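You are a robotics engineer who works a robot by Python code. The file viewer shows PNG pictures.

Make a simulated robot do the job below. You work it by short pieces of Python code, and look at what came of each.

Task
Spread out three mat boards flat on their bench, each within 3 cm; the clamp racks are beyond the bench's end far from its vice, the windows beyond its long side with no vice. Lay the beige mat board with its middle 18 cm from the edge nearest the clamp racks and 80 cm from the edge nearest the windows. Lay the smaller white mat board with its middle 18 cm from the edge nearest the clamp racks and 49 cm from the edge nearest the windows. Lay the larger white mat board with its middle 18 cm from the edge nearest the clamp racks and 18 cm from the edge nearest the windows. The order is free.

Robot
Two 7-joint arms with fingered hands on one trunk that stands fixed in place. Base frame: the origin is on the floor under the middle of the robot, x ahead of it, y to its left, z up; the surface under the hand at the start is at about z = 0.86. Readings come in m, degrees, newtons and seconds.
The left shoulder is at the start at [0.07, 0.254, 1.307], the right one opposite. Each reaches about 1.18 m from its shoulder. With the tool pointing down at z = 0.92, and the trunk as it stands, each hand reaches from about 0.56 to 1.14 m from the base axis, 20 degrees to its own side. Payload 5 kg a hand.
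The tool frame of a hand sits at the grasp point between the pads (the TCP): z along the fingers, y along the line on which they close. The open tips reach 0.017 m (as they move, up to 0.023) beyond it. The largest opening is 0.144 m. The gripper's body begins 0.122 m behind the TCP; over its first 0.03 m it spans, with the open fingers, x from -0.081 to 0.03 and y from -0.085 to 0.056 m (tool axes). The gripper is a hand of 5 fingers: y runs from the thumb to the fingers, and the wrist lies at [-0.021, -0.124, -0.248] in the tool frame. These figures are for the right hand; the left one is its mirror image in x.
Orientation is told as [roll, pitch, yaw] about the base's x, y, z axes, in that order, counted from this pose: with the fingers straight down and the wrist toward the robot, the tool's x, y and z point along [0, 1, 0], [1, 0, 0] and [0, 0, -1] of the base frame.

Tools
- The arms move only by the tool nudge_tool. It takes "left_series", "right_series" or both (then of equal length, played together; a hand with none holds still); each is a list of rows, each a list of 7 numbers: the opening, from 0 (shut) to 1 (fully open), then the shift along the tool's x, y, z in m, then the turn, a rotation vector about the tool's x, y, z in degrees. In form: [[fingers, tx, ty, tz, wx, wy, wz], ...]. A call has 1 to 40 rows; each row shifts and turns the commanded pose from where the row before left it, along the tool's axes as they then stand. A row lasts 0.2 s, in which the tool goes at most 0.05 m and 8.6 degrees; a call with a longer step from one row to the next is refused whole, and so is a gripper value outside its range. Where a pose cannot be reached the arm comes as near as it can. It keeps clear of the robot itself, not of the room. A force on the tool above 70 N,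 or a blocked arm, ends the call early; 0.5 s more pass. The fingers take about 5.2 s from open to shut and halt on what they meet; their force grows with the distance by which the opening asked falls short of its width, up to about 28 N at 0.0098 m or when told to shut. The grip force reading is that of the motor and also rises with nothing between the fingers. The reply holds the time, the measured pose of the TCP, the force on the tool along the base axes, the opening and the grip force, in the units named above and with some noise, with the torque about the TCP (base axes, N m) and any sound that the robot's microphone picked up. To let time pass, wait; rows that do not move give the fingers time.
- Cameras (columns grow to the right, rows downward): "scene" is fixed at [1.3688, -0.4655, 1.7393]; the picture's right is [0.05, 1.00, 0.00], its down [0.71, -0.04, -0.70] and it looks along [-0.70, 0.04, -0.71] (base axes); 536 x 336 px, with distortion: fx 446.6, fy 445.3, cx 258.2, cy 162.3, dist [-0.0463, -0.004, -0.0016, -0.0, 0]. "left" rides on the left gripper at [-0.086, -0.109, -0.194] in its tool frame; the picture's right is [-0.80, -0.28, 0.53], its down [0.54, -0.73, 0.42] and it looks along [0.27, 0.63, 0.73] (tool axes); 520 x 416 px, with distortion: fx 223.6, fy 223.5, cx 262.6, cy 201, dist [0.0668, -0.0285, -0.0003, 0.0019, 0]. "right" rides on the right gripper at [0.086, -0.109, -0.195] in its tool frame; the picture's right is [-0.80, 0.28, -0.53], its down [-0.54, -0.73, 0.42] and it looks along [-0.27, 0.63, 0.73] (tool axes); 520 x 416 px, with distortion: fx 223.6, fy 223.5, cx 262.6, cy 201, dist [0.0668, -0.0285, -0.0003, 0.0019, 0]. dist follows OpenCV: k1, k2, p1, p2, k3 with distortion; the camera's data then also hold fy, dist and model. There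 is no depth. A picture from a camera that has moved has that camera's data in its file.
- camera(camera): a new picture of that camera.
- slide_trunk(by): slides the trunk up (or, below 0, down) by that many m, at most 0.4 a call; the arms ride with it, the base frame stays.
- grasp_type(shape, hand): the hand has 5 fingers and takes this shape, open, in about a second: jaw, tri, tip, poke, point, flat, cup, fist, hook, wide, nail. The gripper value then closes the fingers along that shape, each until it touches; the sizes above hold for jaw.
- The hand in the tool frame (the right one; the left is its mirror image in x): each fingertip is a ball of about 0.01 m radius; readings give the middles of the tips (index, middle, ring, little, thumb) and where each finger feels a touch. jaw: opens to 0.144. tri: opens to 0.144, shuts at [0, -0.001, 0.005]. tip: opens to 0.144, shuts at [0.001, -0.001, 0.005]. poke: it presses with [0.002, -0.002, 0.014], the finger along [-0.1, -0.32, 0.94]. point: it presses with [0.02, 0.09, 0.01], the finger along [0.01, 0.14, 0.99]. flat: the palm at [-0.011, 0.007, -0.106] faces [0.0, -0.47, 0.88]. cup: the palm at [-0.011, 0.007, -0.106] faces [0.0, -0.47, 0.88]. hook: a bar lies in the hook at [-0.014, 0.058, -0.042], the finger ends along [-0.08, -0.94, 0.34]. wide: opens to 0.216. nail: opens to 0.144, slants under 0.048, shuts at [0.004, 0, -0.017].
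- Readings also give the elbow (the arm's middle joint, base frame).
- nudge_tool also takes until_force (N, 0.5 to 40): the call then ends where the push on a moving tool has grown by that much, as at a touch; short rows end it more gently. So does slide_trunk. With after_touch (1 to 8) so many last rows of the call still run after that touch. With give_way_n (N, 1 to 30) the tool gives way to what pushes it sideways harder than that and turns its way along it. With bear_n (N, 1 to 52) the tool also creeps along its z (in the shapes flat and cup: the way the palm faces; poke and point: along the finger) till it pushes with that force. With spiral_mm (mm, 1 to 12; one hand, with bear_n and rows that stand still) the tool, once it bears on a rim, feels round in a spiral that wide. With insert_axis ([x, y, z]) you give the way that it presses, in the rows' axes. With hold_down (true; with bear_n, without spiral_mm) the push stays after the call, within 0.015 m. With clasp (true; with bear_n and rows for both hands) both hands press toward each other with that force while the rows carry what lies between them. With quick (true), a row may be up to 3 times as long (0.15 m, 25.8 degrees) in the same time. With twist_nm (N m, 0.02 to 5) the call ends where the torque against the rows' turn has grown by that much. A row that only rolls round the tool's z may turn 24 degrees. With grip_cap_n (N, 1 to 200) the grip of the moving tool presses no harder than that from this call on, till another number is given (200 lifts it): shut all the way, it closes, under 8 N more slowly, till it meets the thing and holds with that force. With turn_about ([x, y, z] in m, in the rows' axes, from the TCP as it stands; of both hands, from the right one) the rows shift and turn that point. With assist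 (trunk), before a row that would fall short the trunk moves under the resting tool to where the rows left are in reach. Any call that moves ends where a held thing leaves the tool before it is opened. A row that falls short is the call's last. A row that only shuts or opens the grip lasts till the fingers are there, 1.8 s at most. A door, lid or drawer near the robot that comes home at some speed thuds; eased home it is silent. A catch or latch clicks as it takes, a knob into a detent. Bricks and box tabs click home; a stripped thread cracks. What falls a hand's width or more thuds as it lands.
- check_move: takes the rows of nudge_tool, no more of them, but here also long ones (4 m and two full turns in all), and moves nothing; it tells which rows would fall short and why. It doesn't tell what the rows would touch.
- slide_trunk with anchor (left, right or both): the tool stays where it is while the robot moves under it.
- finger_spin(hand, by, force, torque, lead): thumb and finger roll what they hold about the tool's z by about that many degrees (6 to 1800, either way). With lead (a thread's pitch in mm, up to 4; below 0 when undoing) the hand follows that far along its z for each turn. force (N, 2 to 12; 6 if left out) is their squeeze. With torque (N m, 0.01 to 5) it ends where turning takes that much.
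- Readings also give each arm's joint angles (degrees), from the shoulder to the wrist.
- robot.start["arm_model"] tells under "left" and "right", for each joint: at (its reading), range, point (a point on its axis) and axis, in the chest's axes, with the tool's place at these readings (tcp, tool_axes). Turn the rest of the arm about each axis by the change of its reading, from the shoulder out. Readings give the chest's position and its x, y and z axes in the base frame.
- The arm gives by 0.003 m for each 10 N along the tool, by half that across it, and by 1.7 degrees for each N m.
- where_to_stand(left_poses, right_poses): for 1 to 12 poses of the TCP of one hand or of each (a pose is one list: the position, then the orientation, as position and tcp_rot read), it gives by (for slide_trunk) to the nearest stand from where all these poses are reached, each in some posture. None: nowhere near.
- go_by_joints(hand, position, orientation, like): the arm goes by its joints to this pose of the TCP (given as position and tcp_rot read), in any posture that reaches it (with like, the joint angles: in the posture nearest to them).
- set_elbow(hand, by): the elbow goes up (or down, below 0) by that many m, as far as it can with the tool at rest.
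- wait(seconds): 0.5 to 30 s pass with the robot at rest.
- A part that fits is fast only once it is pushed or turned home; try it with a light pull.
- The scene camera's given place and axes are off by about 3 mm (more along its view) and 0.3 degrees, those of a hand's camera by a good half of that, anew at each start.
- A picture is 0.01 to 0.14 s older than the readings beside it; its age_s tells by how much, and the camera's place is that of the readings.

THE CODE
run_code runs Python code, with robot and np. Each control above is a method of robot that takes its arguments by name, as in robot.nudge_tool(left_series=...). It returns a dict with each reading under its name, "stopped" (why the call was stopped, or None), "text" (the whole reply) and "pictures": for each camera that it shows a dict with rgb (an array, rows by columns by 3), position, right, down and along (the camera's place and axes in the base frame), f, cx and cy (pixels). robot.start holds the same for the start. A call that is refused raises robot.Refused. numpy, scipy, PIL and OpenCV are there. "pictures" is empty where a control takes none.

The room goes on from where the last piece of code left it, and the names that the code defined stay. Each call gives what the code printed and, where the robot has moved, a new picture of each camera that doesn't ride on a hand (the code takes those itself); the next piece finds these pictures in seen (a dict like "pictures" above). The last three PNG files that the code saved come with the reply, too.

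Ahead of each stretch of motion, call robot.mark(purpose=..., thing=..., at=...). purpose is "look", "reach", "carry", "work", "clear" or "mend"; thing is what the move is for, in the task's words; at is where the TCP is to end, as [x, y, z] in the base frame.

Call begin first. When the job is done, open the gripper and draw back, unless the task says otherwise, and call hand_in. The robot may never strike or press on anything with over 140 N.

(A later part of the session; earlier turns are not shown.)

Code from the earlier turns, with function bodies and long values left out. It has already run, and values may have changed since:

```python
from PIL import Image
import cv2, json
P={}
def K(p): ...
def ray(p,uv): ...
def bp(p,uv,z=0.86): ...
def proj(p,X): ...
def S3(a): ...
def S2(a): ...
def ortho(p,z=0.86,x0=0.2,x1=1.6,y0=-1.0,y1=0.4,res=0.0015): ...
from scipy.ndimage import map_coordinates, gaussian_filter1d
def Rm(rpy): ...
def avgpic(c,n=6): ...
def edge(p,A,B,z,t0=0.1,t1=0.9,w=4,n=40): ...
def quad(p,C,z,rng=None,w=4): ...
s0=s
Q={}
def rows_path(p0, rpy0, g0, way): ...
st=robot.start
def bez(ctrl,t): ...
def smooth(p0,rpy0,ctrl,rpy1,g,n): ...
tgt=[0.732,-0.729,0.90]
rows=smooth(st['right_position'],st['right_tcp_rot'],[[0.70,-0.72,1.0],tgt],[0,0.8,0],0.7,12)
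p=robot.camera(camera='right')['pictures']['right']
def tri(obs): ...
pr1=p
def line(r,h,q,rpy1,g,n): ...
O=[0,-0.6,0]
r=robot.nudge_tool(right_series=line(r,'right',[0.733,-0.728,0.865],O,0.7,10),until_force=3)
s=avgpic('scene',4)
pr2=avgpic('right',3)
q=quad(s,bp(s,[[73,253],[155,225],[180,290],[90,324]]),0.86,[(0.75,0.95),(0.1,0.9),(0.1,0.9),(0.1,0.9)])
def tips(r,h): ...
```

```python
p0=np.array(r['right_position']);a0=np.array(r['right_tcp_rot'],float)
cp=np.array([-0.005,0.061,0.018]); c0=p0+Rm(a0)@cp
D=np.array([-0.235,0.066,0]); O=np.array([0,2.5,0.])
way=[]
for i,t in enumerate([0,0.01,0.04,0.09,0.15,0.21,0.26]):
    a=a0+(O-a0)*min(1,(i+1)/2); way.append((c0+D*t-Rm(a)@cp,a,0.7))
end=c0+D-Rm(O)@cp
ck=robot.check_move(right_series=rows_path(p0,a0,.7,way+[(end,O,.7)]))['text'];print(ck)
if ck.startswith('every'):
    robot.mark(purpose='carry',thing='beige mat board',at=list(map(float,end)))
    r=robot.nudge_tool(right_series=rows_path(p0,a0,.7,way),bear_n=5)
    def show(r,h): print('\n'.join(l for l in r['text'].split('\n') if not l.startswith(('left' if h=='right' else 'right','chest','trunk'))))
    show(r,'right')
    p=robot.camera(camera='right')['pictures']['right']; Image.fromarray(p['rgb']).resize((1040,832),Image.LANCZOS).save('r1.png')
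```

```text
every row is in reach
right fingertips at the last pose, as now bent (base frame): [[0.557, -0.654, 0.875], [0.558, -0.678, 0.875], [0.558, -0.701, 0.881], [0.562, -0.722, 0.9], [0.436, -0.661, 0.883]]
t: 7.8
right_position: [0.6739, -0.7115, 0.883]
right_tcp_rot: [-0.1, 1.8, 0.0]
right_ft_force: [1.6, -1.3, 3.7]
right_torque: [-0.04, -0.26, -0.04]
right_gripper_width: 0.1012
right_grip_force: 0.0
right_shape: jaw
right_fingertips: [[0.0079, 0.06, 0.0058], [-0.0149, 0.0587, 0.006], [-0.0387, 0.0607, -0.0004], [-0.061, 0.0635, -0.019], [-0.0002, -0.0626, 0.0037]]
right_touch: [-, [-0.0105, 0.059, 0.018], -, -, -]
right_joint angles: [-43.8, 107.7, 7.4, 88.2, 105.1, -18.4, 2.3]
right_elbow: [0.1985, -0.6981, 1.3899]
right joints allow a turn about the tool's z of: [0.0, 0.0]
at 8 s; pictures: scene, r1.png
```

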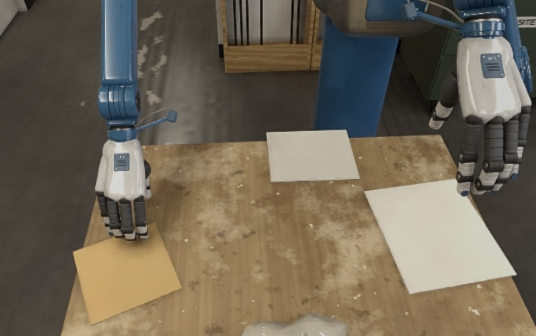

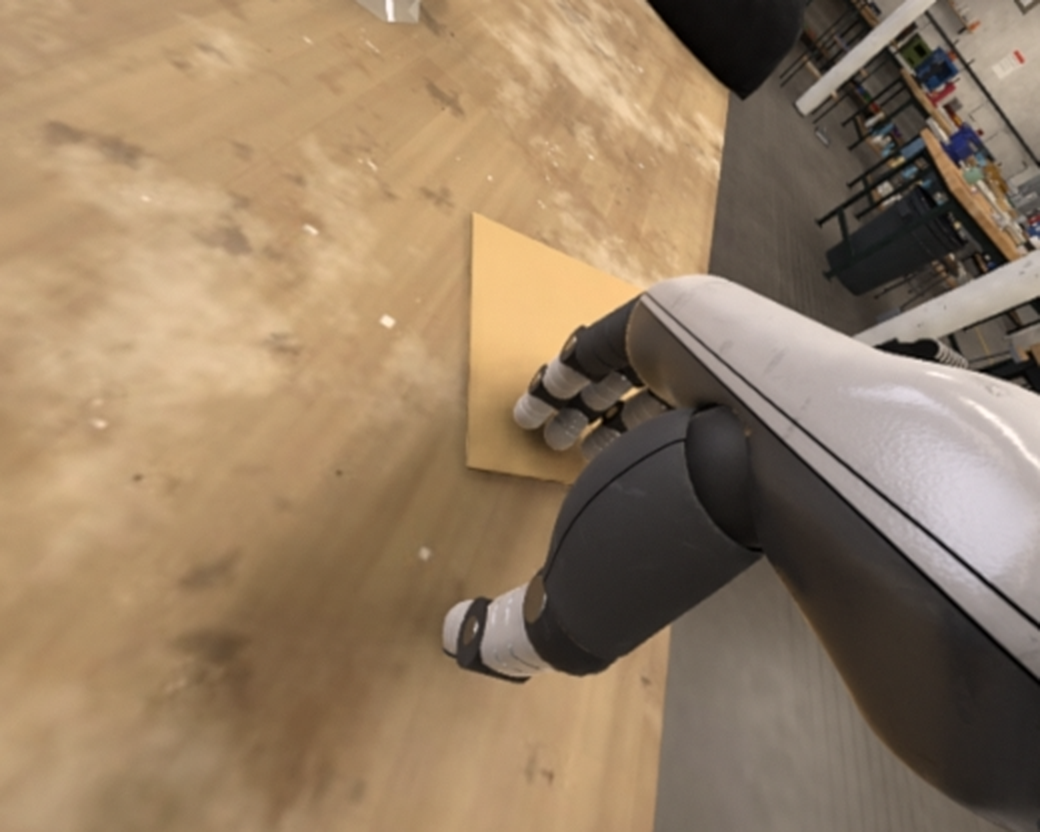

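```python
robot.mark(purpose='mend',thing='beige mat board',at=[0.675,-0.725,0.905])
r=robot.nudge_tool(right_series=smooth(r['right_position'],r['right_tcp_rot'],[[0.674,-0.712,0.90],[0.675,-0.725,0.905]],[0,0,0],0.7,3))
r=robot.grasp_type(shape='flat',hand='right'); show(r,'right'); print(tips(r,'right'))
p=robot.camera(camera='right')['pictures']['right']; Image.fromarray(p['rgb']).resize((1040,832),Image.LANCZOS).save('r1.png')
```

```text
t: 9.8
right_position: [0.6735, -0.7241, 0.9028]
right_tcp_rot: [0.0, 0.8, 0.0]
right_ft_force: [-0.3, 0.6, -0.3]
right_torque: [-0.01, 0.0, 0.01]
right_gripper_width: 0.0
right_grip_force: 0.1
right_shape: flat
right_fingertips: [[0.0167, 0.1357, -0.0333], [-0.0149, 0.1443, -0.0204], [-0.0447, 0.1299, -0.0253], [-0.0762, 0.1018, -0.0449], [0.0667, 0.0745, -0.0649]]
right_joint angles: [-39.7, 104.8, 7.2, 87.8, 104.9, -21.5, -0.3]
right_elbow: [0.1771, -0.7007, 1.3835]
[[ 0.8097 -0.7074  0.9342]
 [ 0.8181 -0.739   0.9212]
 [ 0.8037 -0.7688  0.9263]
 [ 0.7759 -0.8003  0.9463]
 [ 0.7489 -0.6574  0.9667]]
at 10 s; pictures: scene, r1.png
```

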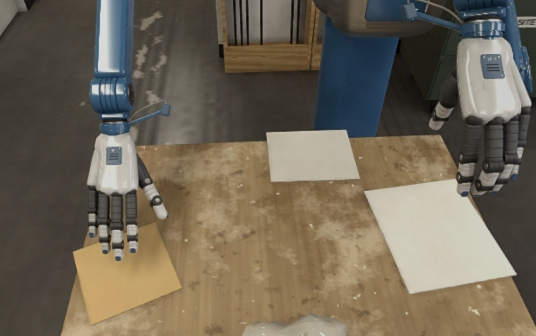

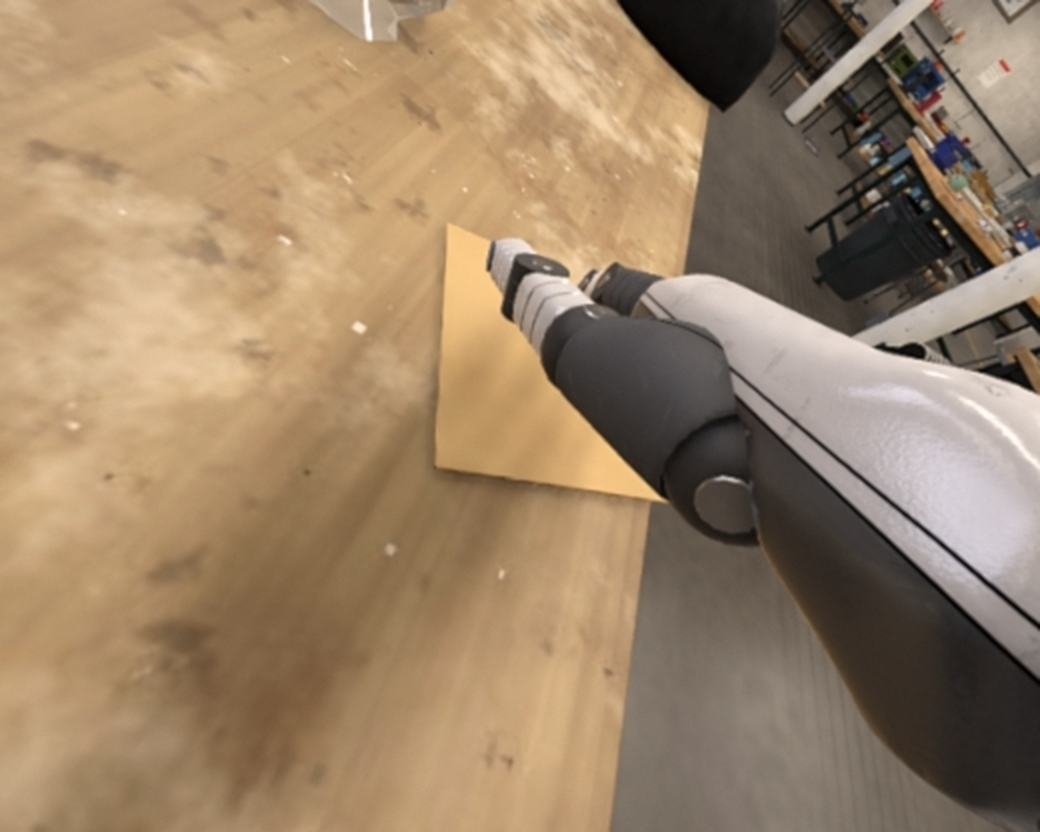

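```python
CP={'right':np.array([-0.03,0.134,-0.0135]),'left':np.array([0.03,0.134,-0.0135])}
def cpos(r,h): return np.array(r[h+'_position'])+Rm(r[h+'_tcp_rot'])@CP[h]
def tcp_for(h,c,O): return np.array(c,float)-Rm(O)@CP[h]
def cway(h,c0,a0,ctrl,O,n,ease=0.75):
    way=[];a0=np.array(a0,float)
    for i in range(1,n+1):
        u=i/n; t=(1-ease)*u+ease*(3*u*u-2*u**3); a=a0+(np.array(O,float)-a0)*t
        way.append((tcp_for(h,bez([c0]+list(ctrl),t),a),a,1.0))
    return way
def crows(r,h,ctrl,O,n,ease=0.75):
    return rows_path(r[h+'_position'],r[h+'_tcp_rot'],1,cway(h,cpos(r,h),r[h+'_tcp_rot'],ctrl,O,n,ease))
def L(x): return [float(v) for v in x]
OR=[0,-18,0]; h='right'
w=cway(h,cpos(r,h),r['right_tcp_rot'],[[0.82,-0.738,0.88]],OR,6)+cway(h,[0.82,-0.738,0.863],OR,[[0.585,-0.672,0.863]],OR,12)
ck=robot.check_move(right_series=rows_path(r['right_position'],r['right_tcp_rot'],1,w))['text'];print(ck)
if ck.startswith('every'):
    robot.mark(purpose='reach',thing='beige mat board',at=L(tcp_for(h,[0.82,-0.738,0.863],OR)))
    r=robot.nudge_tool(right_series=crows(r,h,[[0.82,-0.738,0.88]],OR,6)); print(cpos(r,h),r['stopped'])
    r=robot.nudge_tool(right_series=crows(r,h,[[0.82,-0.738,0.853]],OR,7,0),until_force=3); show(r,h); print(cpos(r,h),tips(r,h))
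    p=robot.camera(camera='right')['pictures']['right']; Image.fromarray(p['rgb']).resize((1040,832),Image.LANCZOS).save('r1.png')
```

```text
every row is in reach
right fingertips at the last pose, as now bent (base frame): [[0.58, -0.625, 0.882], [0.592, -0.657, 0.873], [0.577, -0.687, 0.874], [0.544, -0.718, 0.883], [0.513, -0.575, 0.894]]
[ 0.8174 -0.7392  0.8817] None
t: 13.6
right_position: [0.7004, -0.7063, 0.7986]
right_tcp_rot: [0.0, -18.8, -0.2]
right_ft_force: [-0.8, -1.2, 3.3]
right_torque: [0.04, -0.31, 0.01]
right_gripper_width: 0.0
right_grip_force: 0.0
right_shape: flat
right_fingertips: [[0.0163, 0.1344, -0.033], [-0.0146, 0.1509, -0.0282], [-0.0471, 0.138, -0.034], [-0.0769, 0.1035, -0.0474], [0.0584, 0.0803, -0.0672]]
right_touch: [[0.016, 0.1319, -0.0243], [-0.0155, 0.1483, -0.0185], -, -, -]
right_joint angles: [-64.6, 113.8, 5.3, 86.0, 110.8, 24.3, 3.2]
right_elbow: [0.2563, -0.6837, 1.3592]
right joints allow a turn about the tool's z of: [30.0, 0.0]
[ 0.8228 -0.7367  0.8546] [[ 0.8171 -0.6904  0.8732]
 [ 0.8341 -0.7214  0.8739]
 [ 0.8199 -0.7538  0.8753]
 [ 0.7828 -0.7835  0.8768]
 [ 0.755  -0.6481  0.8881]]
at 14 s; pictures: scene, r1.png
```

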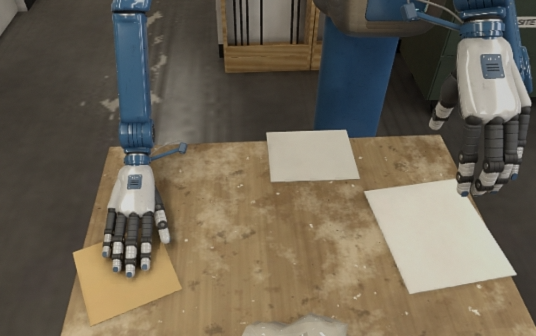

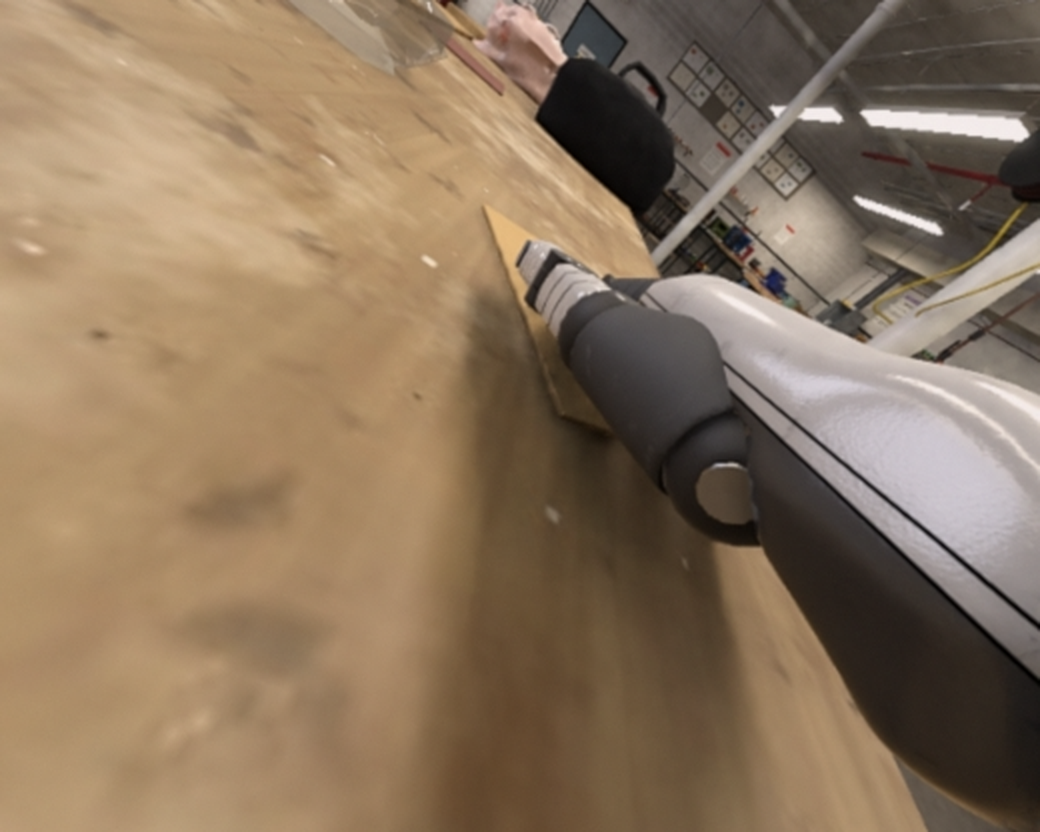

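```python
def slide_rows(r,h,D,ts):
    R=Rm(r[h+'_tcp_rot']); ts=np.r_[0,ts]
    return [[1.0]+L(R.T@(np.array(D)*dt))+[0,0,0] for dt in np.diff(ts)]
robot.mark(purpose='carry',thing='beige mat board',at=L(np.array(r['right_position'])+D))
r=robot.nudge_tool(right_series=slide_rows(r,h,D,[0.02,0.06,0.11,0.16,0.21]),bear_n=5); show(r,h); print(cpos(r,h))
```

```text
t: 15.0
right_position: [0.6507, -0.6932, 0.7978]
right_tcp_rot: [-0.2, -18.8, -0.2]
right_ft_force: [1.0, -0.3, 2.2]
right_torque: [-0.02, -0.26, -0.04]
right_gripper_width: 0.0
right_grip_force: 0.1
right_shape: flat
right_fingertips: [[0.0163, 0.1374, -0.0349], [-0.0146, 0.1509, -0.0282], [-0.0472, 0.1392, -0.0338], [-0.0769, 0.1035, -0.0474], [0.0584, 0.0803, -0.0672]]
right_touch: [-, [-0.0156, 0.1479, -0.0198], -, -, -]
right_joint angles: [-55.9, 110.0, -2.9, 93.5, 115.5, 26.0, -6.1]
right_elbow: [0.2214, -0.6918, 1.3641]
right joints allow a turn about the tool's z of: [30.0, -40.0]
[ 0.7731 -0.7236  0.8539]
at 15 s; pictures: scene
```

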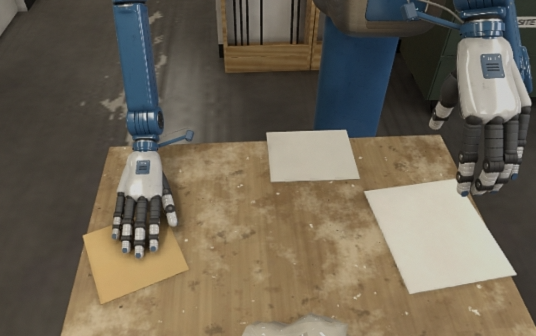

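```python
SZ=dict(beige=(0.20,0.20),small=(0.20,0.24),large=(0.30,0.26))
from scipy.optimize import minimize
def corners(n,x):
    a,b=SZ[n]; c,s_=np.cos(np.radians(x[2])),np.sin(np.radians(x[2]))
    return np.array([[-a,-b],[-a,b],[a,b],[a,-b]])/2@np.array([[c,s_],[-s_,c]])+x[:2]
def fit(p,n,x0,z=0.863,draw=None):
    lab=cv2.cvtColor(p['rgb'],cv2.COLOR_RGB2LAB).astype(float)
    u=proj(s0,np.r_[Q[n].mean(0),0.86])[0].astype(int); ref=cv2.cvtColor(s0['rgb'],cv2.COLOR_RGB2LAB).astype(float)[u[1]-5:u[1]+5,u[0]-5:u[0]+5].mean((0,1))
    M=np.exp(-(((lab-ref)/[45,10,11])**2).sum(-1))
    def cost(v):
        x=np.array([v[0]/100,v[1]/100,v[2]*4]);C=corners(n,x);sc=0
        for i in range(4):
            A,B=C[i],C[(i+1)%4];pts=A+np.linspace(.03,.97,30)[:,None]*(B-A);nn=(A+B)/2-x[:2];nn/=np.linalg.norm(nn)
            for d in(0.002,0.005):
                uv=proj(p,np.c_[np.r_[pts-nn*d,pts+nn*d],np.full(60,z)]);m=map_coordinates(M,[uv[:,1],uv[:,0]],order=1);sc+=(m[:30]-m[30:]).sum()
        return -sc
    c=sorted(([x0[0]*100+i,x0[1]*100+j,x0[2]/4+k] for i in np.arange(-3,3.1,.75) for j in np.arange(-3,3.1,.75) for k in(-2,-1,0,1,2)),key=cost)[:3]
    b=min((minimize(cost,v,method='Nelder-Mead',options=dict(initial_simplex=np.r_[[v],v+np.eye(3)*.4],xatol=.01,fatol=.01)) for v in map(np.array,c)),key=lambda o:o.fun)
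    x=b.x*[.01,.01,4]
    if draw is not None: cv2.polylines(draw,[((proj(p,np.c_[corners(n,x),np.full(4,z)])+.5)*3-.5).round().astype(np.int32)],True,(255,0,0),1)
    return x,-b.fun
def big(p): return cv2.resize(p['rgb'],None,fx=3,fy=3,interpolation=cv2.INTER_CUBIC)
GOAL=dict(beige=np.array([0.591,-0.672]),small=np.array([0.591,-0.362]),large=np.array([0.591,-0.052]))  # as the scene camera sees the edges
x,sc=fit(seen['scene'],'beige',[0.777,-0.725,22]); print(x,sc)
if np.linalg.norm(x[:2]-[0.777,-0.725])<0.015:
    D=np.r_[GOAL['beige']-x[:2],0]; u=np.arange(1,15)/14
    robot.mark(purpose='carry',thing='beige mat board',at=L(np.array(r['right_position'])+D))
    r=robot.nudge_tool(right_series=slide_rows(r,h,D,0.4*u+0.6*(3*u*u-2*u**3)),bear_n=4); show(r,h); print(cpos(r,h))
    s=avgpic('scene',3); im=big(s); xb,sc=fit(s,'beige',np.r_[GOAL['beige'],x[2]],draw=im); print(xb,sc); Image.fromarray(im).save('s.png')
```

```text
[ 0.7773 -0.7231 23.1255] 116.56808510580103
t: 18.3
right_position: [0.4653, -0.6428, 0.796]
right_tcp_rot: [-0.1, -18.6, 0.2]
right_ft_force: [1.1, -0.7, 0.8]
right_torque: [-0.04, -0.21, 0.01]
right_gripper_width: 0.1364
right_grip_force: 0.0
right_shape: flat
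right_fingertips: [[0.017, 0.1372, -0.0347], [-0.0165, 0.1522, -0.0292], [-0.0472, 0.1392, -0.0338], [-0.0769, 0.1035, -0.0474], [0.0584, 0.0803, -0.0672]]
right_touch: [-, [-0.0158, 0.1483, -0.0212], -, -, -]
right_joint angles: [-33.9, 112.0, -41.3, 114.5, 115.5, 46.7, -13.1]
right_elbow: [0.1814, -0.6938, 1.4189]
right joints allow a turn about the tool's z of: [40.0, -270.0]
[ 0.5881 -0.6723  0.8516]
[ 0.6771 -0.6952 25.3842] 122.65383506958733
at 18 s; pictures: scene, s.png
```

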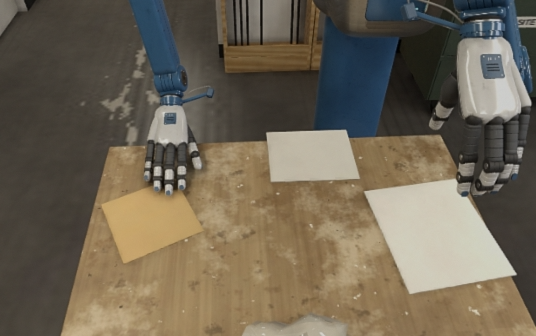

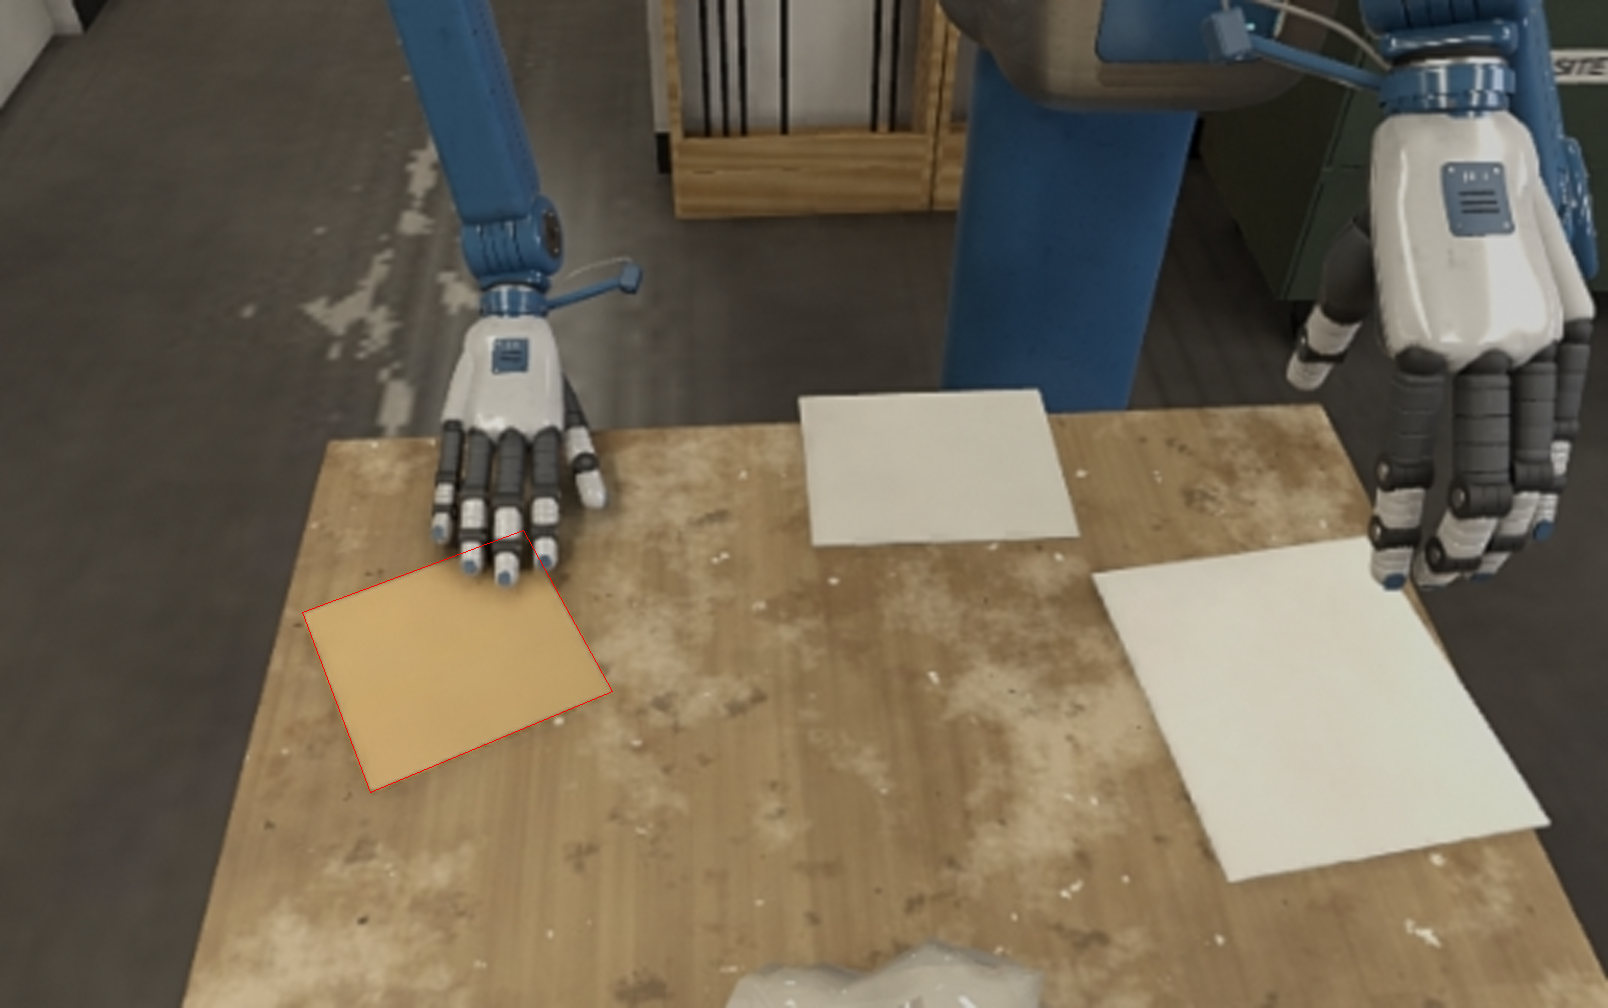

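```python
CP={'right':np.array([-0.0156,0.148,-0.0195]),'left':np.array([0.0156,0.148,-0.0195])}
D=np.r_[GOAL['beige']-xb[:2],0]; c0=cpos(r,h); print(c0,D)
O2=[3,-14,0]
w=cway(h,c0,r['right_tcp_rot'],[c0],O2,3)+cway(h,c0,O2,[c0+D*0.3],O2,4,0.3)
ck=robot.check_move(right_series=rows_path(r['right_position'],r['right_tcp_rot'],1,w+[(tcp_for(h,c0+D,O2),O2,1)]))['text'];print(ck)
if ck.startswith('every'):
    robot.mark(purpose='carry',thing='beige mat board',at=L(tcp_for(h,c0+D,O2)))
    r=robot.nudge_tool(right_series=rows_path(r['right_position'],r['right_tcp_rot'],1,w),bear_n=9,hold_down=True); show(r,h); print(cpos(r,h))
    s=robot.camera(camera='scene')['pictures']['scene']; im=big(s); xb2,sc=fit(s,'beige',xb+np.r_[D[:2]*.2,0],draw=im); print(xb2,xb2-xb,sc); Image.fromarray(im).save('s.png')
```

```text
[ 0.5994 -0.6579  0.8617] [-0.0861  0.0232  0.    ]
every row is in reach
right fingertips at the last pose, as now bent (base frame): [[0.498, -0.604, 0.875], [0.514, -0.636, 0.871], [0.5, -0.668, 0.871], [0.464, -0.698, 0.874], [0.434, -0.564, 0.894]]
t: 20.2
right_position: [0.4335, -0.6349, 0.8059]
right_tcp_rot: [2.7, -15.6, -0.1]
right_ft_force: [2.4, -0.8, 8.5]
right_still pressing with: 9
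right_torque: [-0.16, -1.04, -0.01]
right_gripper_width: 0.0002
right_grip_force: 0.0
right_shape: flat
right_fingertips: [[0.017, 0.1372, -0.0347], [-0.016, 0.151, -0.0273], [-0.0459, 0.1378, -0.0342], [-0.0769, 0.1035, -0.0474], [0.0584, 0.0803, -0.0672]]
right_touch: [-, [-0.0155, 0.1495, -0.0212], [-0.0477, 0.1361, -0.0263], -, -]
right_joint angles: [-32.0, 114.9, -46.2, 116.6, 111.9, 46.3, -7.3]
right_elbow: [0.1844, -0.6894, 1.4387]
right joints allow a turn about the tool's z of: [50.0, -280.0]
[ 0.571  -0.6516  0.8638]
[ 0.6508 -0.6889 25.6408] [-0.0263  0.0063  0.2566] 120.02211802387421
at 20 s; pictures: scene, s.png
```

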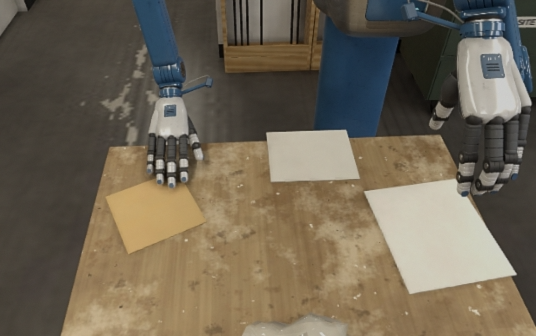

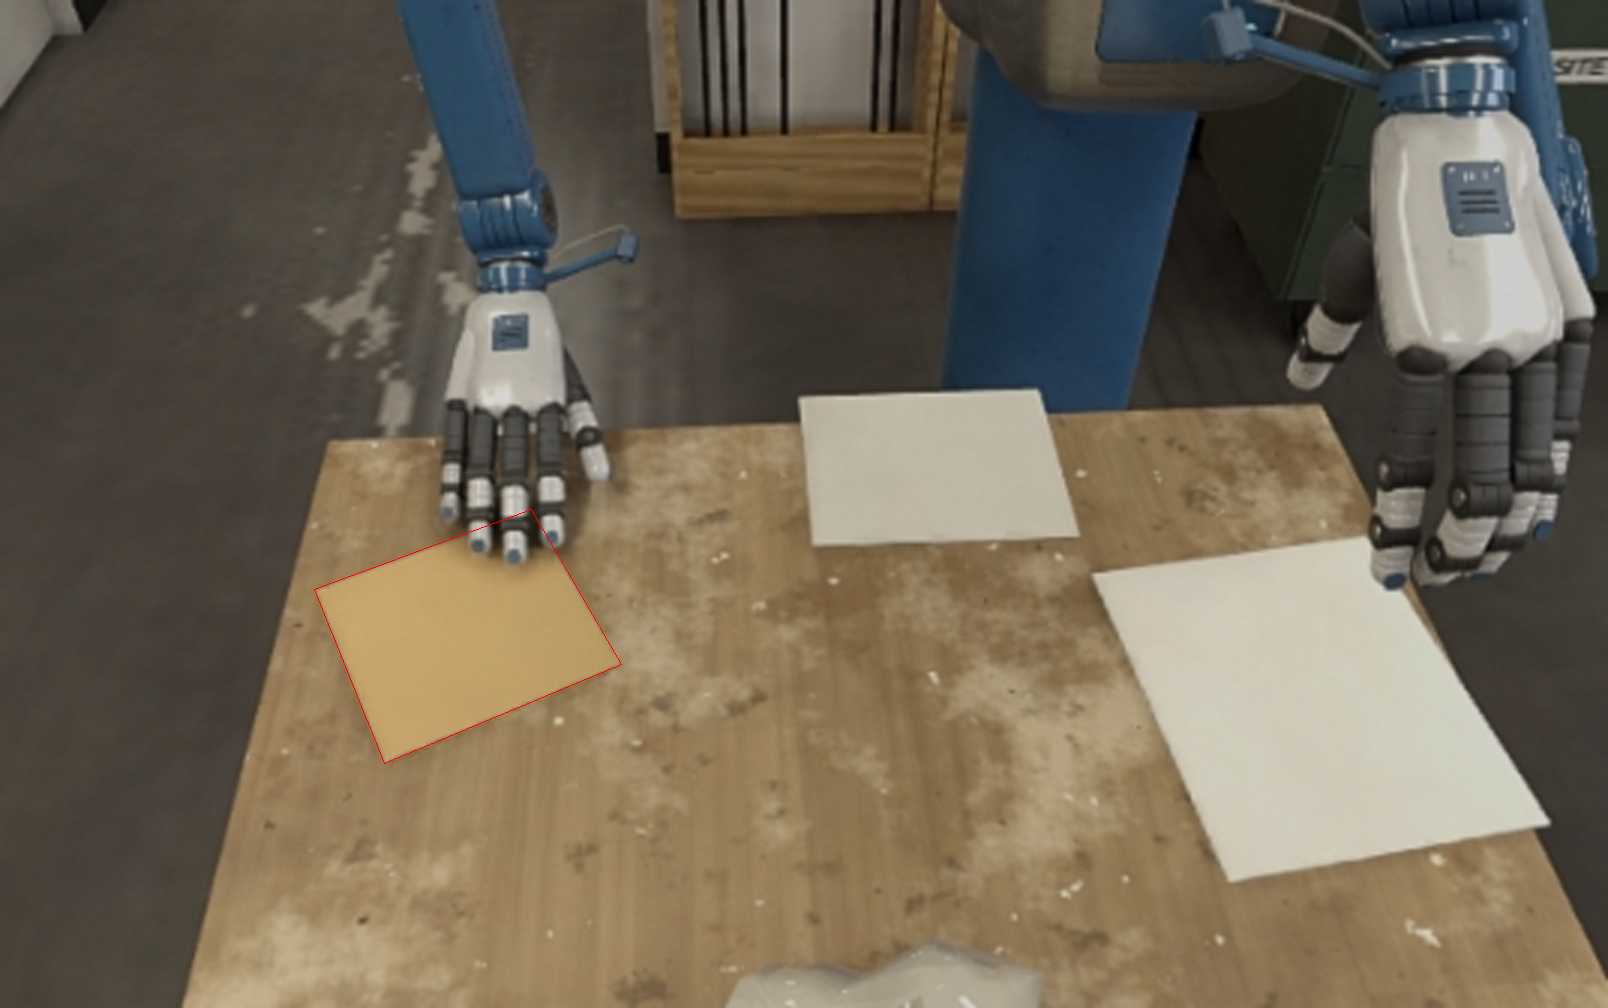

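```python
def ease(n,e=0.6): u=np.arange(1,n+1)/n; return (1-e)*u+e*(3*u*u-2*u**3)
def slide_rows2(O,D,ts):
    R=Rm(O); return [[1.0]+L(R.T@(np.array(D)*dt))+[0,0,0] for dt in np.diff(np.r_[0,ts])]
D=np.r_[GOAL['beige']-xb2[:2],0]
robot.mark(purpose='carry',thing='beige mat board',at=L(np.array(r['right_position'])+D))
r=robot.nudge_tool(right_series=slide_rows2(O2,D,ease(8)),bear_n=9); show(r,h); print(cpos(r,h))
s=avgpic('scene',3); im=big(s); xb,sc=fit(s,'beige',np.r_[GOAL['beige'],25],draw=im); print(xb,sc)
xs,sc=fit(s,'small',[0.476,-0.27,0],draw=im); print(xs,sc)
xl,sc=fit(s,'large',[0.755,-0.004,6],draw=im); print(xl,sc)
Image.fromarray(im).save('s.png')
```

```text
t: 22.3
right_position: [0.3739, -0.6174, 0.809]
right_tcp_rot: [3.0, -14.8, -0.5]
right_ft_force: [1.1, -0.6, 6.3]
right_torque: [-0.04, -0.54, -0.09]
right_gripper_width: 0.0002
right_grip_force: 0.0
right_shape: flat
right_fingertips: [[0.017, 0.1372, -0.0347], [-0.0152, 0.1502, -0.0269], [-0.0459, 0.1378, -0.0342], [-0.0769, 0.1035, -0.0474], [0.0584, 0.0803, -0.0672]]
right_touch: [-, [-0.0163, 0.1482, -0.0184], -, -, -]
right_joint angles: [-30.9, 116.0, -54.1, 121.6, 110.0, 52.7, -8.8]
right_elbow: [0.1795, -0.6879, 1.45]
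right joints allow a turn about the tool's z of: [50.0, -200.0]
[ 0.5121 -0.6352  0.8648]
[ 0.592  -0.6723 26.0847] 116.0399717177633
[ 0.477  -0.2705 -0.3497] 190.22156629051904
[ 0.7549 -0.0046  6.679 ] 188.04968715186865
at 22 s; pictures: scene, s.png
```

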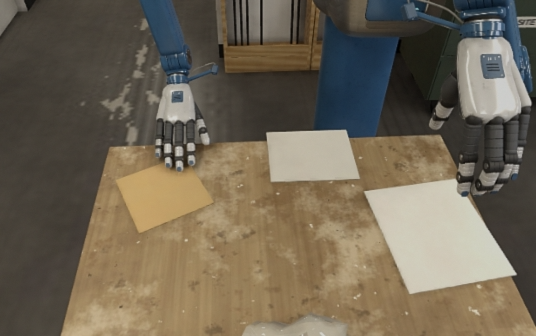

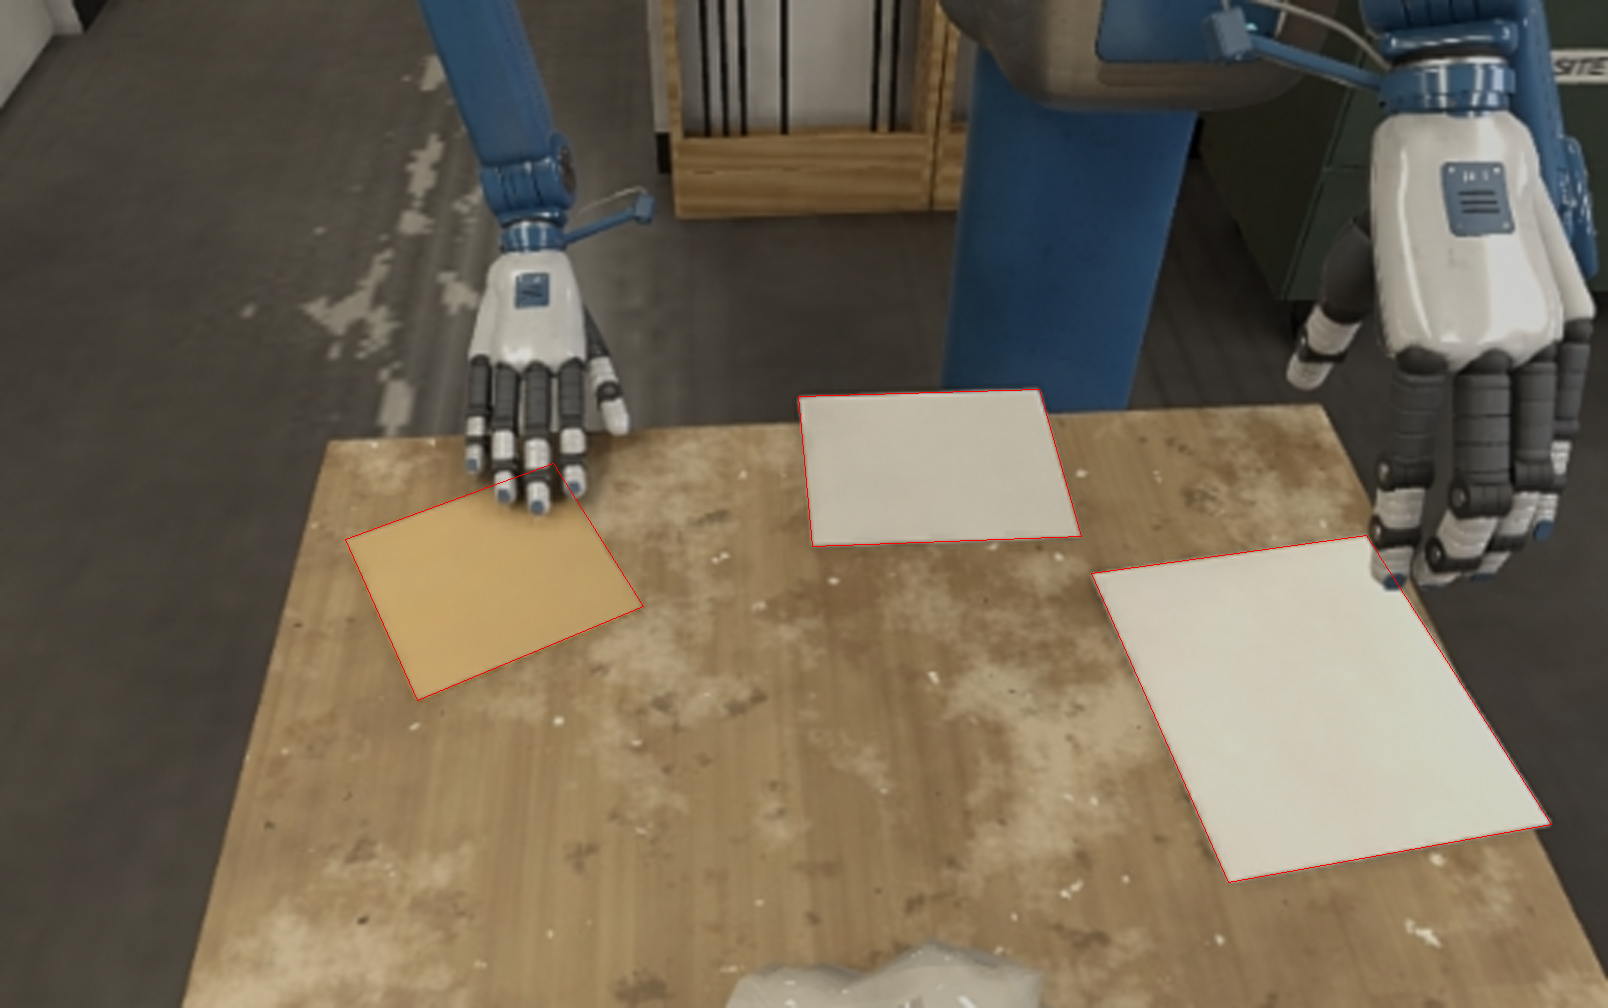

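```python
c0=cpos(r,h)
for yaw in (40,50,60):
    O3=[0,-17,yaw]
    cs=np.array([0.505,-0.29,0.863]); Ds=np.r_[GOAL['small']-xs[:2],0]
    cl=np.array([0.735,-0.003,0.863]); Dl=np.r_[GOAL['large']-xl[:2],0]
    up=np.array([0,0,1.])
    w=cway(h,c0,r['right_tcp_rot'],[c0+up*.08,cs+up*.08,cs+up*.012],O3,14)
    w+=cway(h,cs,O3,[cs+Ds],O3,4)+cway(h,cs+Ds,O3,[cs+Ds+up*.08,cl+up*.08,cl+up*.012],O3,10)+cway(h,cl,O3,[cl+Dl],O3,5)+cway(h,cl+Dl,O3,[cl+Dl+[0.03,-0.05,0.12]],O3,2)
    print(yaw,robot.check_move(right_series=rows_path(r['right_position'],r['right_tcp_rot'],1,w))['text'])
```

```text
40 right hand would fall short: row 35 (row 35: joint 4 at its end (1 is at the shoulder); short by 0.01 m and 0.0 degrees; another posture of the arm reaches the last pose; with assist the robot looks for a place from which the rows are in reach)
right fingertips at the last pose, as now bent (base frame): [[0.568, -0.085, 0.988], [0.6, -0.1, 0.983], [0.61, -0.132, 0.986], [0.602, -0.179, 0.989], [0.493, -0.095, 1.003]]
50 every row is in reach
right fingertips at the last pose, as now bent (base frame): [[0.565, -0.091, 0.988], [0.6, -0.1, 0.983], [0.615, -0.13, 0.986], [0.616, -0.178, 0.989], [0.493, -0.114, 1.003]]
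60 every row is in reach
right fingertips at the last pose, as now bent (base frame): [[0.565, -0.097, 0.988], [0.601, -0.1, 0.984], [0.62, -0.127, 0.986], [0.629, -0.174, 0.989], [0.498, -0.132, 1.003]]
at 22 s; pictures: scene
```

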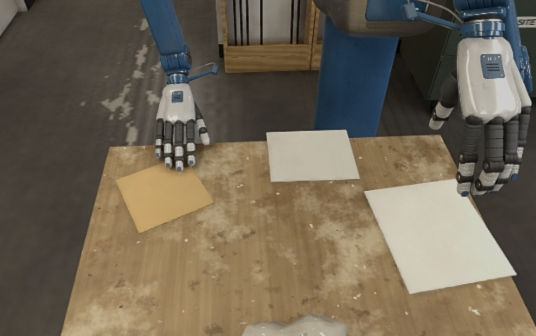

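```python
O3=[0,-17,55]; cs=np.array([0.503,-0.285,0.863])
a0=r['right_tcp_rot']
w=cway(h,c0,a0,[c0+up*.008],a0,1)+cway(h,c0+up*.008,a0,[c0+up*.07,cs+up*.07,cs+up*.018],O3,13)
rows=rows_path(r['right_position'],a0,1,w)
ck=robot.check_move(right_series=rows)['text'];print(ck)
if ck.startswith('every'):
    robot.mark(purpose='reach',thing='smaller white mat board',at=L(tcp_for(h,cs,O3)))
    r=robot.nudge_tool(right_series=rows); show(r,h); print(cpos(r,h),tips(r,h))
    s=robot.camera(camera='scene')['pictures']['scene']; xs2,sc=fit(s,'small',xs); print(xs2,sc)
    if r['stopped'] is None and np.linalg.norm(xs2[:2]-xs[:2])<0.008:
        r=robot.nudge_tool(right_series=crows(r,h,[cs-up*0.008],O3,6,0),until_force=4); show(r,h); print(cpos(r,h),tips(r,h))
```

```text
every row is in reach
right fingertips at the last pose, as now bent (base frame): [[0.466, -0.279, 0.888], [0.502, -0.285, 0.883], [0.519, -0.314, 0.886], [0.524, -0.361, 0.888], [0.397, -0.308, 0.903]]
t: 26.1
right_position: [0.4104, -0.3877, 0.8156]
right_tcp_rot: [1.3, -16.4, 54.9]
right_ft_force: [0.5, -0.3, 0.4]
right_torque: [0.0, 0.03, -0.02]
right_gripper_width: 0.0002
right_grip_force: 0.0
right_shape: flat
right_fingertips: [[0.017, 0.1372, -0.0347], [-0.0146, 0.1501, -0.0269], [-0.0459, 0.1378, -0.0342], [-0.0769, 0.1035, -0.0474], [0.0584, 0.0803, -0.0672]]
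right_joint angles: [-48.0, 121.4, -23.3, 124.2, 72.4, 36.2, -9.0]
right_elbow: [0.2685, -0.6602, 1.4392]
right joints allow a turn about the tool's z of: [80.0, -230.0]
[ 0.5021 -0.2852  0.8757] [[ 0.4671 -0.2788  0.888 ]
 [ 0.5013 -0.2848  0.8835]
 [ 0.5192 -0.314   0.8863]
 [ 0.5239 -0.3618  0.8886]
 [ 0.3971 -0.3078  0.904 ]]
[ 0.4769 -0.271  -0.258 ] 139.6327994855389
t: 27.9
right_position: [0.4124, -0.3874, 0.8007]
right_tcp_rot: [-0.1, -17.8, 55.4]
right_ft_force: [1.2, -0.6, 1.6]
right_torque: [0.18, -0.15, -0.03]
right_gripper_width: 0.1364
right_grip_force: 0.2
right_shape: flat
right_fingertips: [[0.0164, 0.1356, -0.0347], [-0.0151, 0.1514, -0.0278], [-0.0454, 0.1393, -0.033], [-0.0769, 0.1035, -0.0474], [0.0584, 0.0803, -0.0672]]
right_touch: [-, [-0.0143, 0.1489, -0.0209], -, -, -]
right_joint angles: [-50.7, 118.2, -20.6, 122.6, 71.6, 35.8, -11.3]
right_elbow: [0.2557, -0.6712, 1.4176]
right joints allow a turn about the tool's z of: [80.0, -230.0]
stopped in row 6 (right hand): the force on the tool changed by as much as was asked; the commanded pose now lies on the row's line, as far along as the tool got
[ 0.5018 -0.2852  0.8645] [[ 0.4661 -0.2805  0.8752]
 [ 0.5018 -0.2843  0.8735]
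 [ 0.5193 -0.3123  0.8748]
 [ 0.5233 -0.3619  0.8776]
 [ 0.396  -0.3081  0.8891]]
at 28 s; pictures: scene
```

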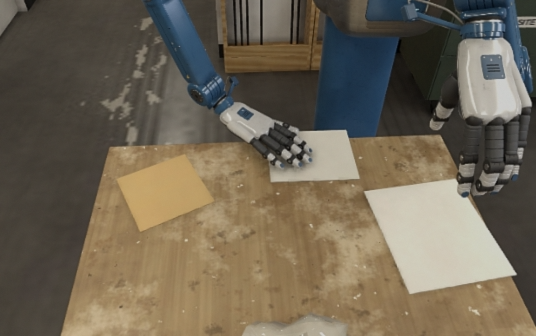

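```python
xs,sc=fit(seen['scene'],'small',xs); D=np.r_[GOAL['small']-xs[:2],0]; print(xs,D)
robot.mark(purpose='carry',thing='smaller white mat board',at=L(np.array(r['right_position'])+D))
r=robot.nudge_tool(right_series=slide_rows2(O3,D,[0,0,0.02,0.07,0.14,0.22,0.30,0.37]),bear_n=9,hold_down=True); show(r,h); print(cpos(r,h))
s=robot.camera(camera='scene')['pictures']['scene']; e=xs+D*0.37; xs2,sc=fit(s,'small',e); print(xs2,e,sc)
if r['stopped'] is None and np.linalg.norm((xs2-e)[:2])<0.012 and abs(xs2[2])<6:
    D=np.r_[GOAL['small']-xs2[:2],0]
    r=robot.nudge_tool(right_series=slide_rows2(O3,D,ease(9,0.5)),bear_n=9); show(r,h); print(cpos(r,h))
    s=avgpic('scene',3); im=big(s); xs,sc=fit(s,'small',np.r_[GOAL['small'],xs2[2]],draw=im); print(xs,sc); Image.fromarray(im).save('s.png')
```

```text
[ 0.4772 -0.2712 -0.3972] [ 0.1138 -0.0908  0.    ]
t: 30.0
right_position: [0.4531, -0.42, 0.7955]
right_tcp_rot: [-0.5, -18.9, 55.8]
right_ft_force: [-1.8, 2.4, 7.4]
right_still pressing with: 9
right_torque: [0.68, -0.79, 0.39]
right_gripper_width: 0.1364
right_grip_force: 0.0
right_shape: flat
right_fingertips: [[0.016, 0.1375, -0.0351], [-0.0136, 0.1527, -0.0286], [-0.0476, 0.1376, -0.0336], [-0.0769, 0.1035, -0.0474], [0.0584, 0.0803, -0.0672]]
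right_touch: [[0.0164, 0.1335, -0.0267], [-0.0143, 0.1489, -0.0208], [-0.0473, 0.1353, -0.0264], -, -]
right_joint angles: [-53.9, 120.4, -17.6, 115.3, 66.2, 40.1, -2.0]
right_elbow: [0.272, -0.6629, 1.4142]
right joints allow a turn about the tool's z of: [80.0, -240.0]
[ 0.541  -0.3181  0.862 ]
[ 0.514  -0.3031 -0.1545] [ 0.5193 -0.3048 -0.3972] 134.0697296735835
t: 32.3
right_position: [0.5317, -0.4799, 0.7957]
right_tcp_rot: [-0.4, -19.1, 55.9]
right_ft_force: [-1.5, 0.5, 8.4]
right_torque: [0.77, -0.81, 0.27]
right_gripper_width: 0.1364
right_grip_force: 0.1
right_shape: flat
right_fingertips: [[0.0169, 0.1356, -0.035], [-0.0163, 0.1515, -0.0282], [-0.0462, 0.1378, -0.0346], [-0.0769, 0.1035, -0.0474], [0.0584, 0.0803, -0.0672]]
right_touch: [[0.0173, 0.1328, -0.0256], [-0.0156, 0.149, -0.0213], -, -, -]
right_joint angles: [-59.3, 124.6, -12.8, 101.9, 60.6, 46.9, 12.2]
right_elbow: [0.3105, -0.6436, 1.4118]
right joints allow a turn about the tool's z of: [80.0, -240.0]
[ 0.6193 -0.3781  0.8627]
[ 0.5926 -0.3628 -1.0407] 135.73096336535522
at 32 s; pictures: scene, s.png
```

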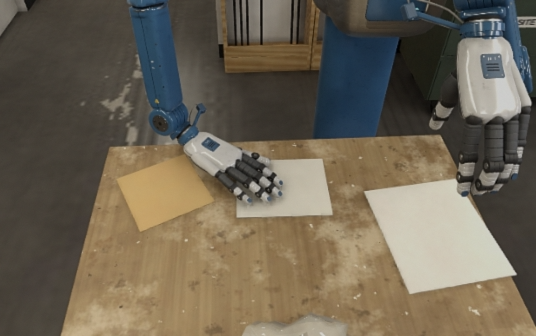

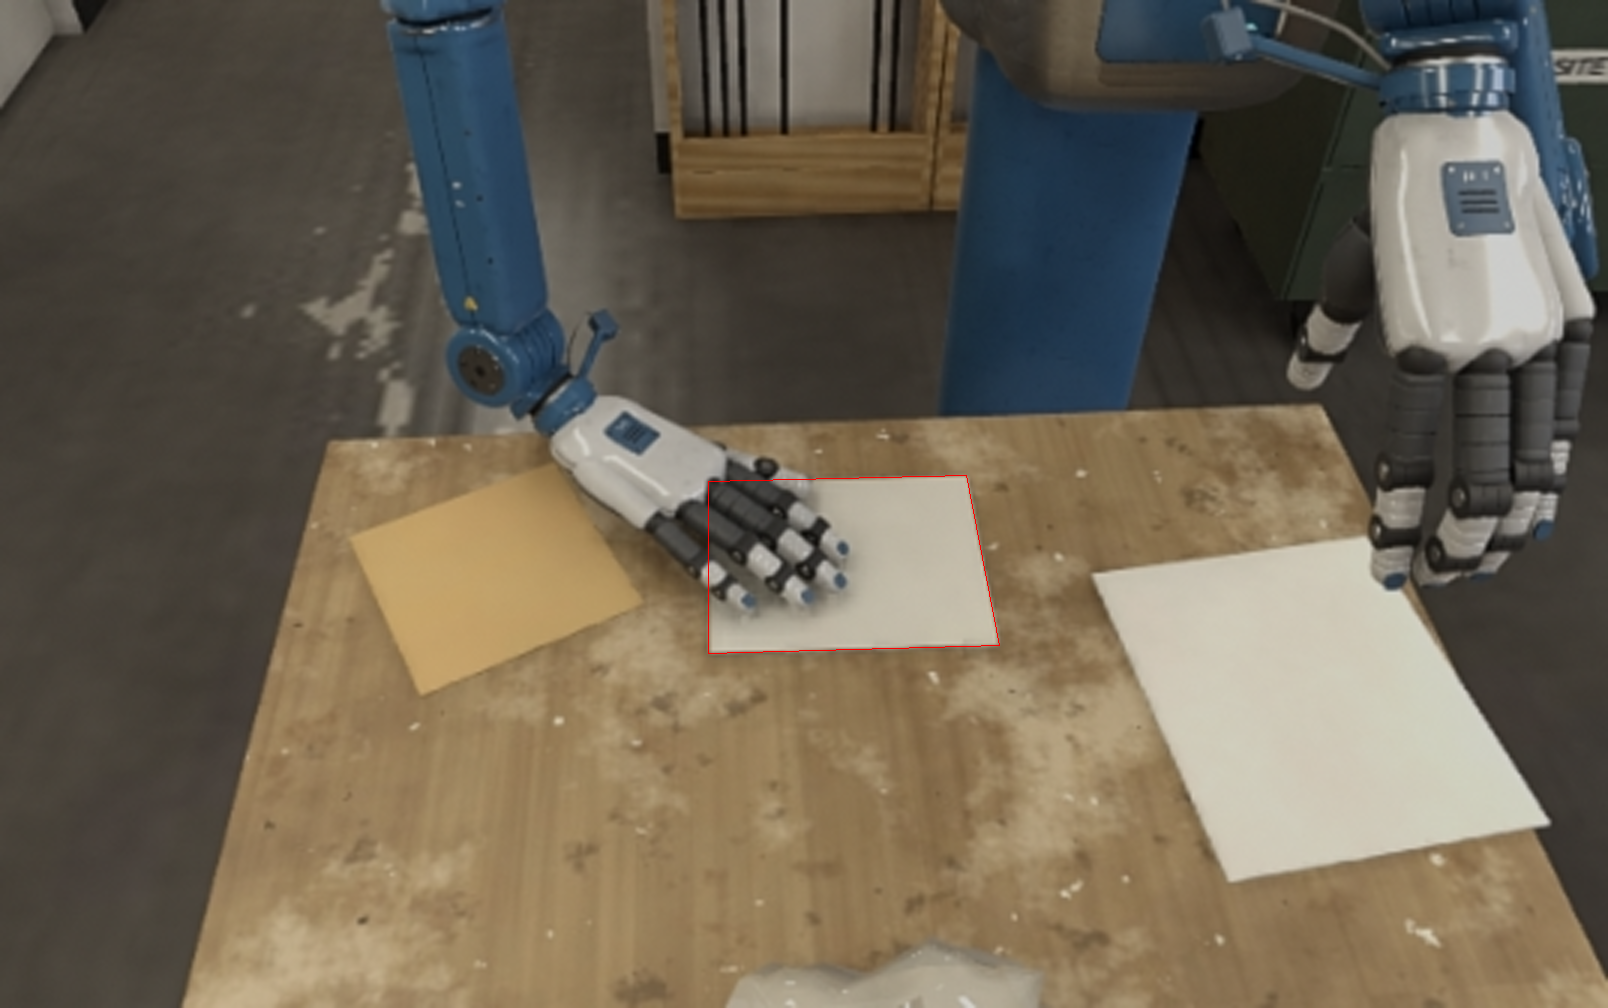

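```python
pc=np.array(r['right_position'])-up*0.002   # commanded pose, without the arm's give
c0=pc+Rm(O3)@CP[h]; cl=np.array([0.738,0.0,0.863])
w=cway(h,c0,O3,[c0+up*.016],O3,2,0)+cway(h,c0+up*.016,O3,[c0+up*.06,cl+up*.06,cl+up*.015],O3,13)
rows=rows_path(pc,O3,1,w)
ck=robot.check_move(right_series=rows)['text'];print(ck)
if ck.startswith('every'):
    robot.mark(purpose='reach',thing='larger white mat board',at=L(tcp_for(h,cl,O3)))
    r=robot.nudge_tool(right_series=rows); print(r['stopped'],r['right_tcp_rot'],cpos(r,h))
    s=robot.camera(camera='scene')['pictures']['scene']; xl2,sc=fit(s,'large',xl); print(xl2,sc)
    if r['stopped'] is None and np.linalg.norm(xl2[:2]-xl[:2])<0.008:
        r=robot.nudge_tool(right_series=crows(r,h,[cl-up*0.008],O3,6,0),until_force=4); show(r,h); print(cpos(r,h),tips(r,h))
```

```text
right hand would fall short: row 11, 12, 13, 14, 15 (row 11: joint 1, 2 at its end (1 is at the shoulder); short by 0.009 m and 0.0 degrees; another posture of the arm reaches the last pose; with assist the robot looks for a place from which the rows are in reach)
right fingertips at the last pose, as now bent (base frame): [[0.699, 0.005, 0.886], [0.735, 0.0, 0.884], [0.751, -0.029, 0.887], [0.756, -0.077, 0.888], [0.629, -0.023, 0.9]]
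at 32 s; pictures: scene
```

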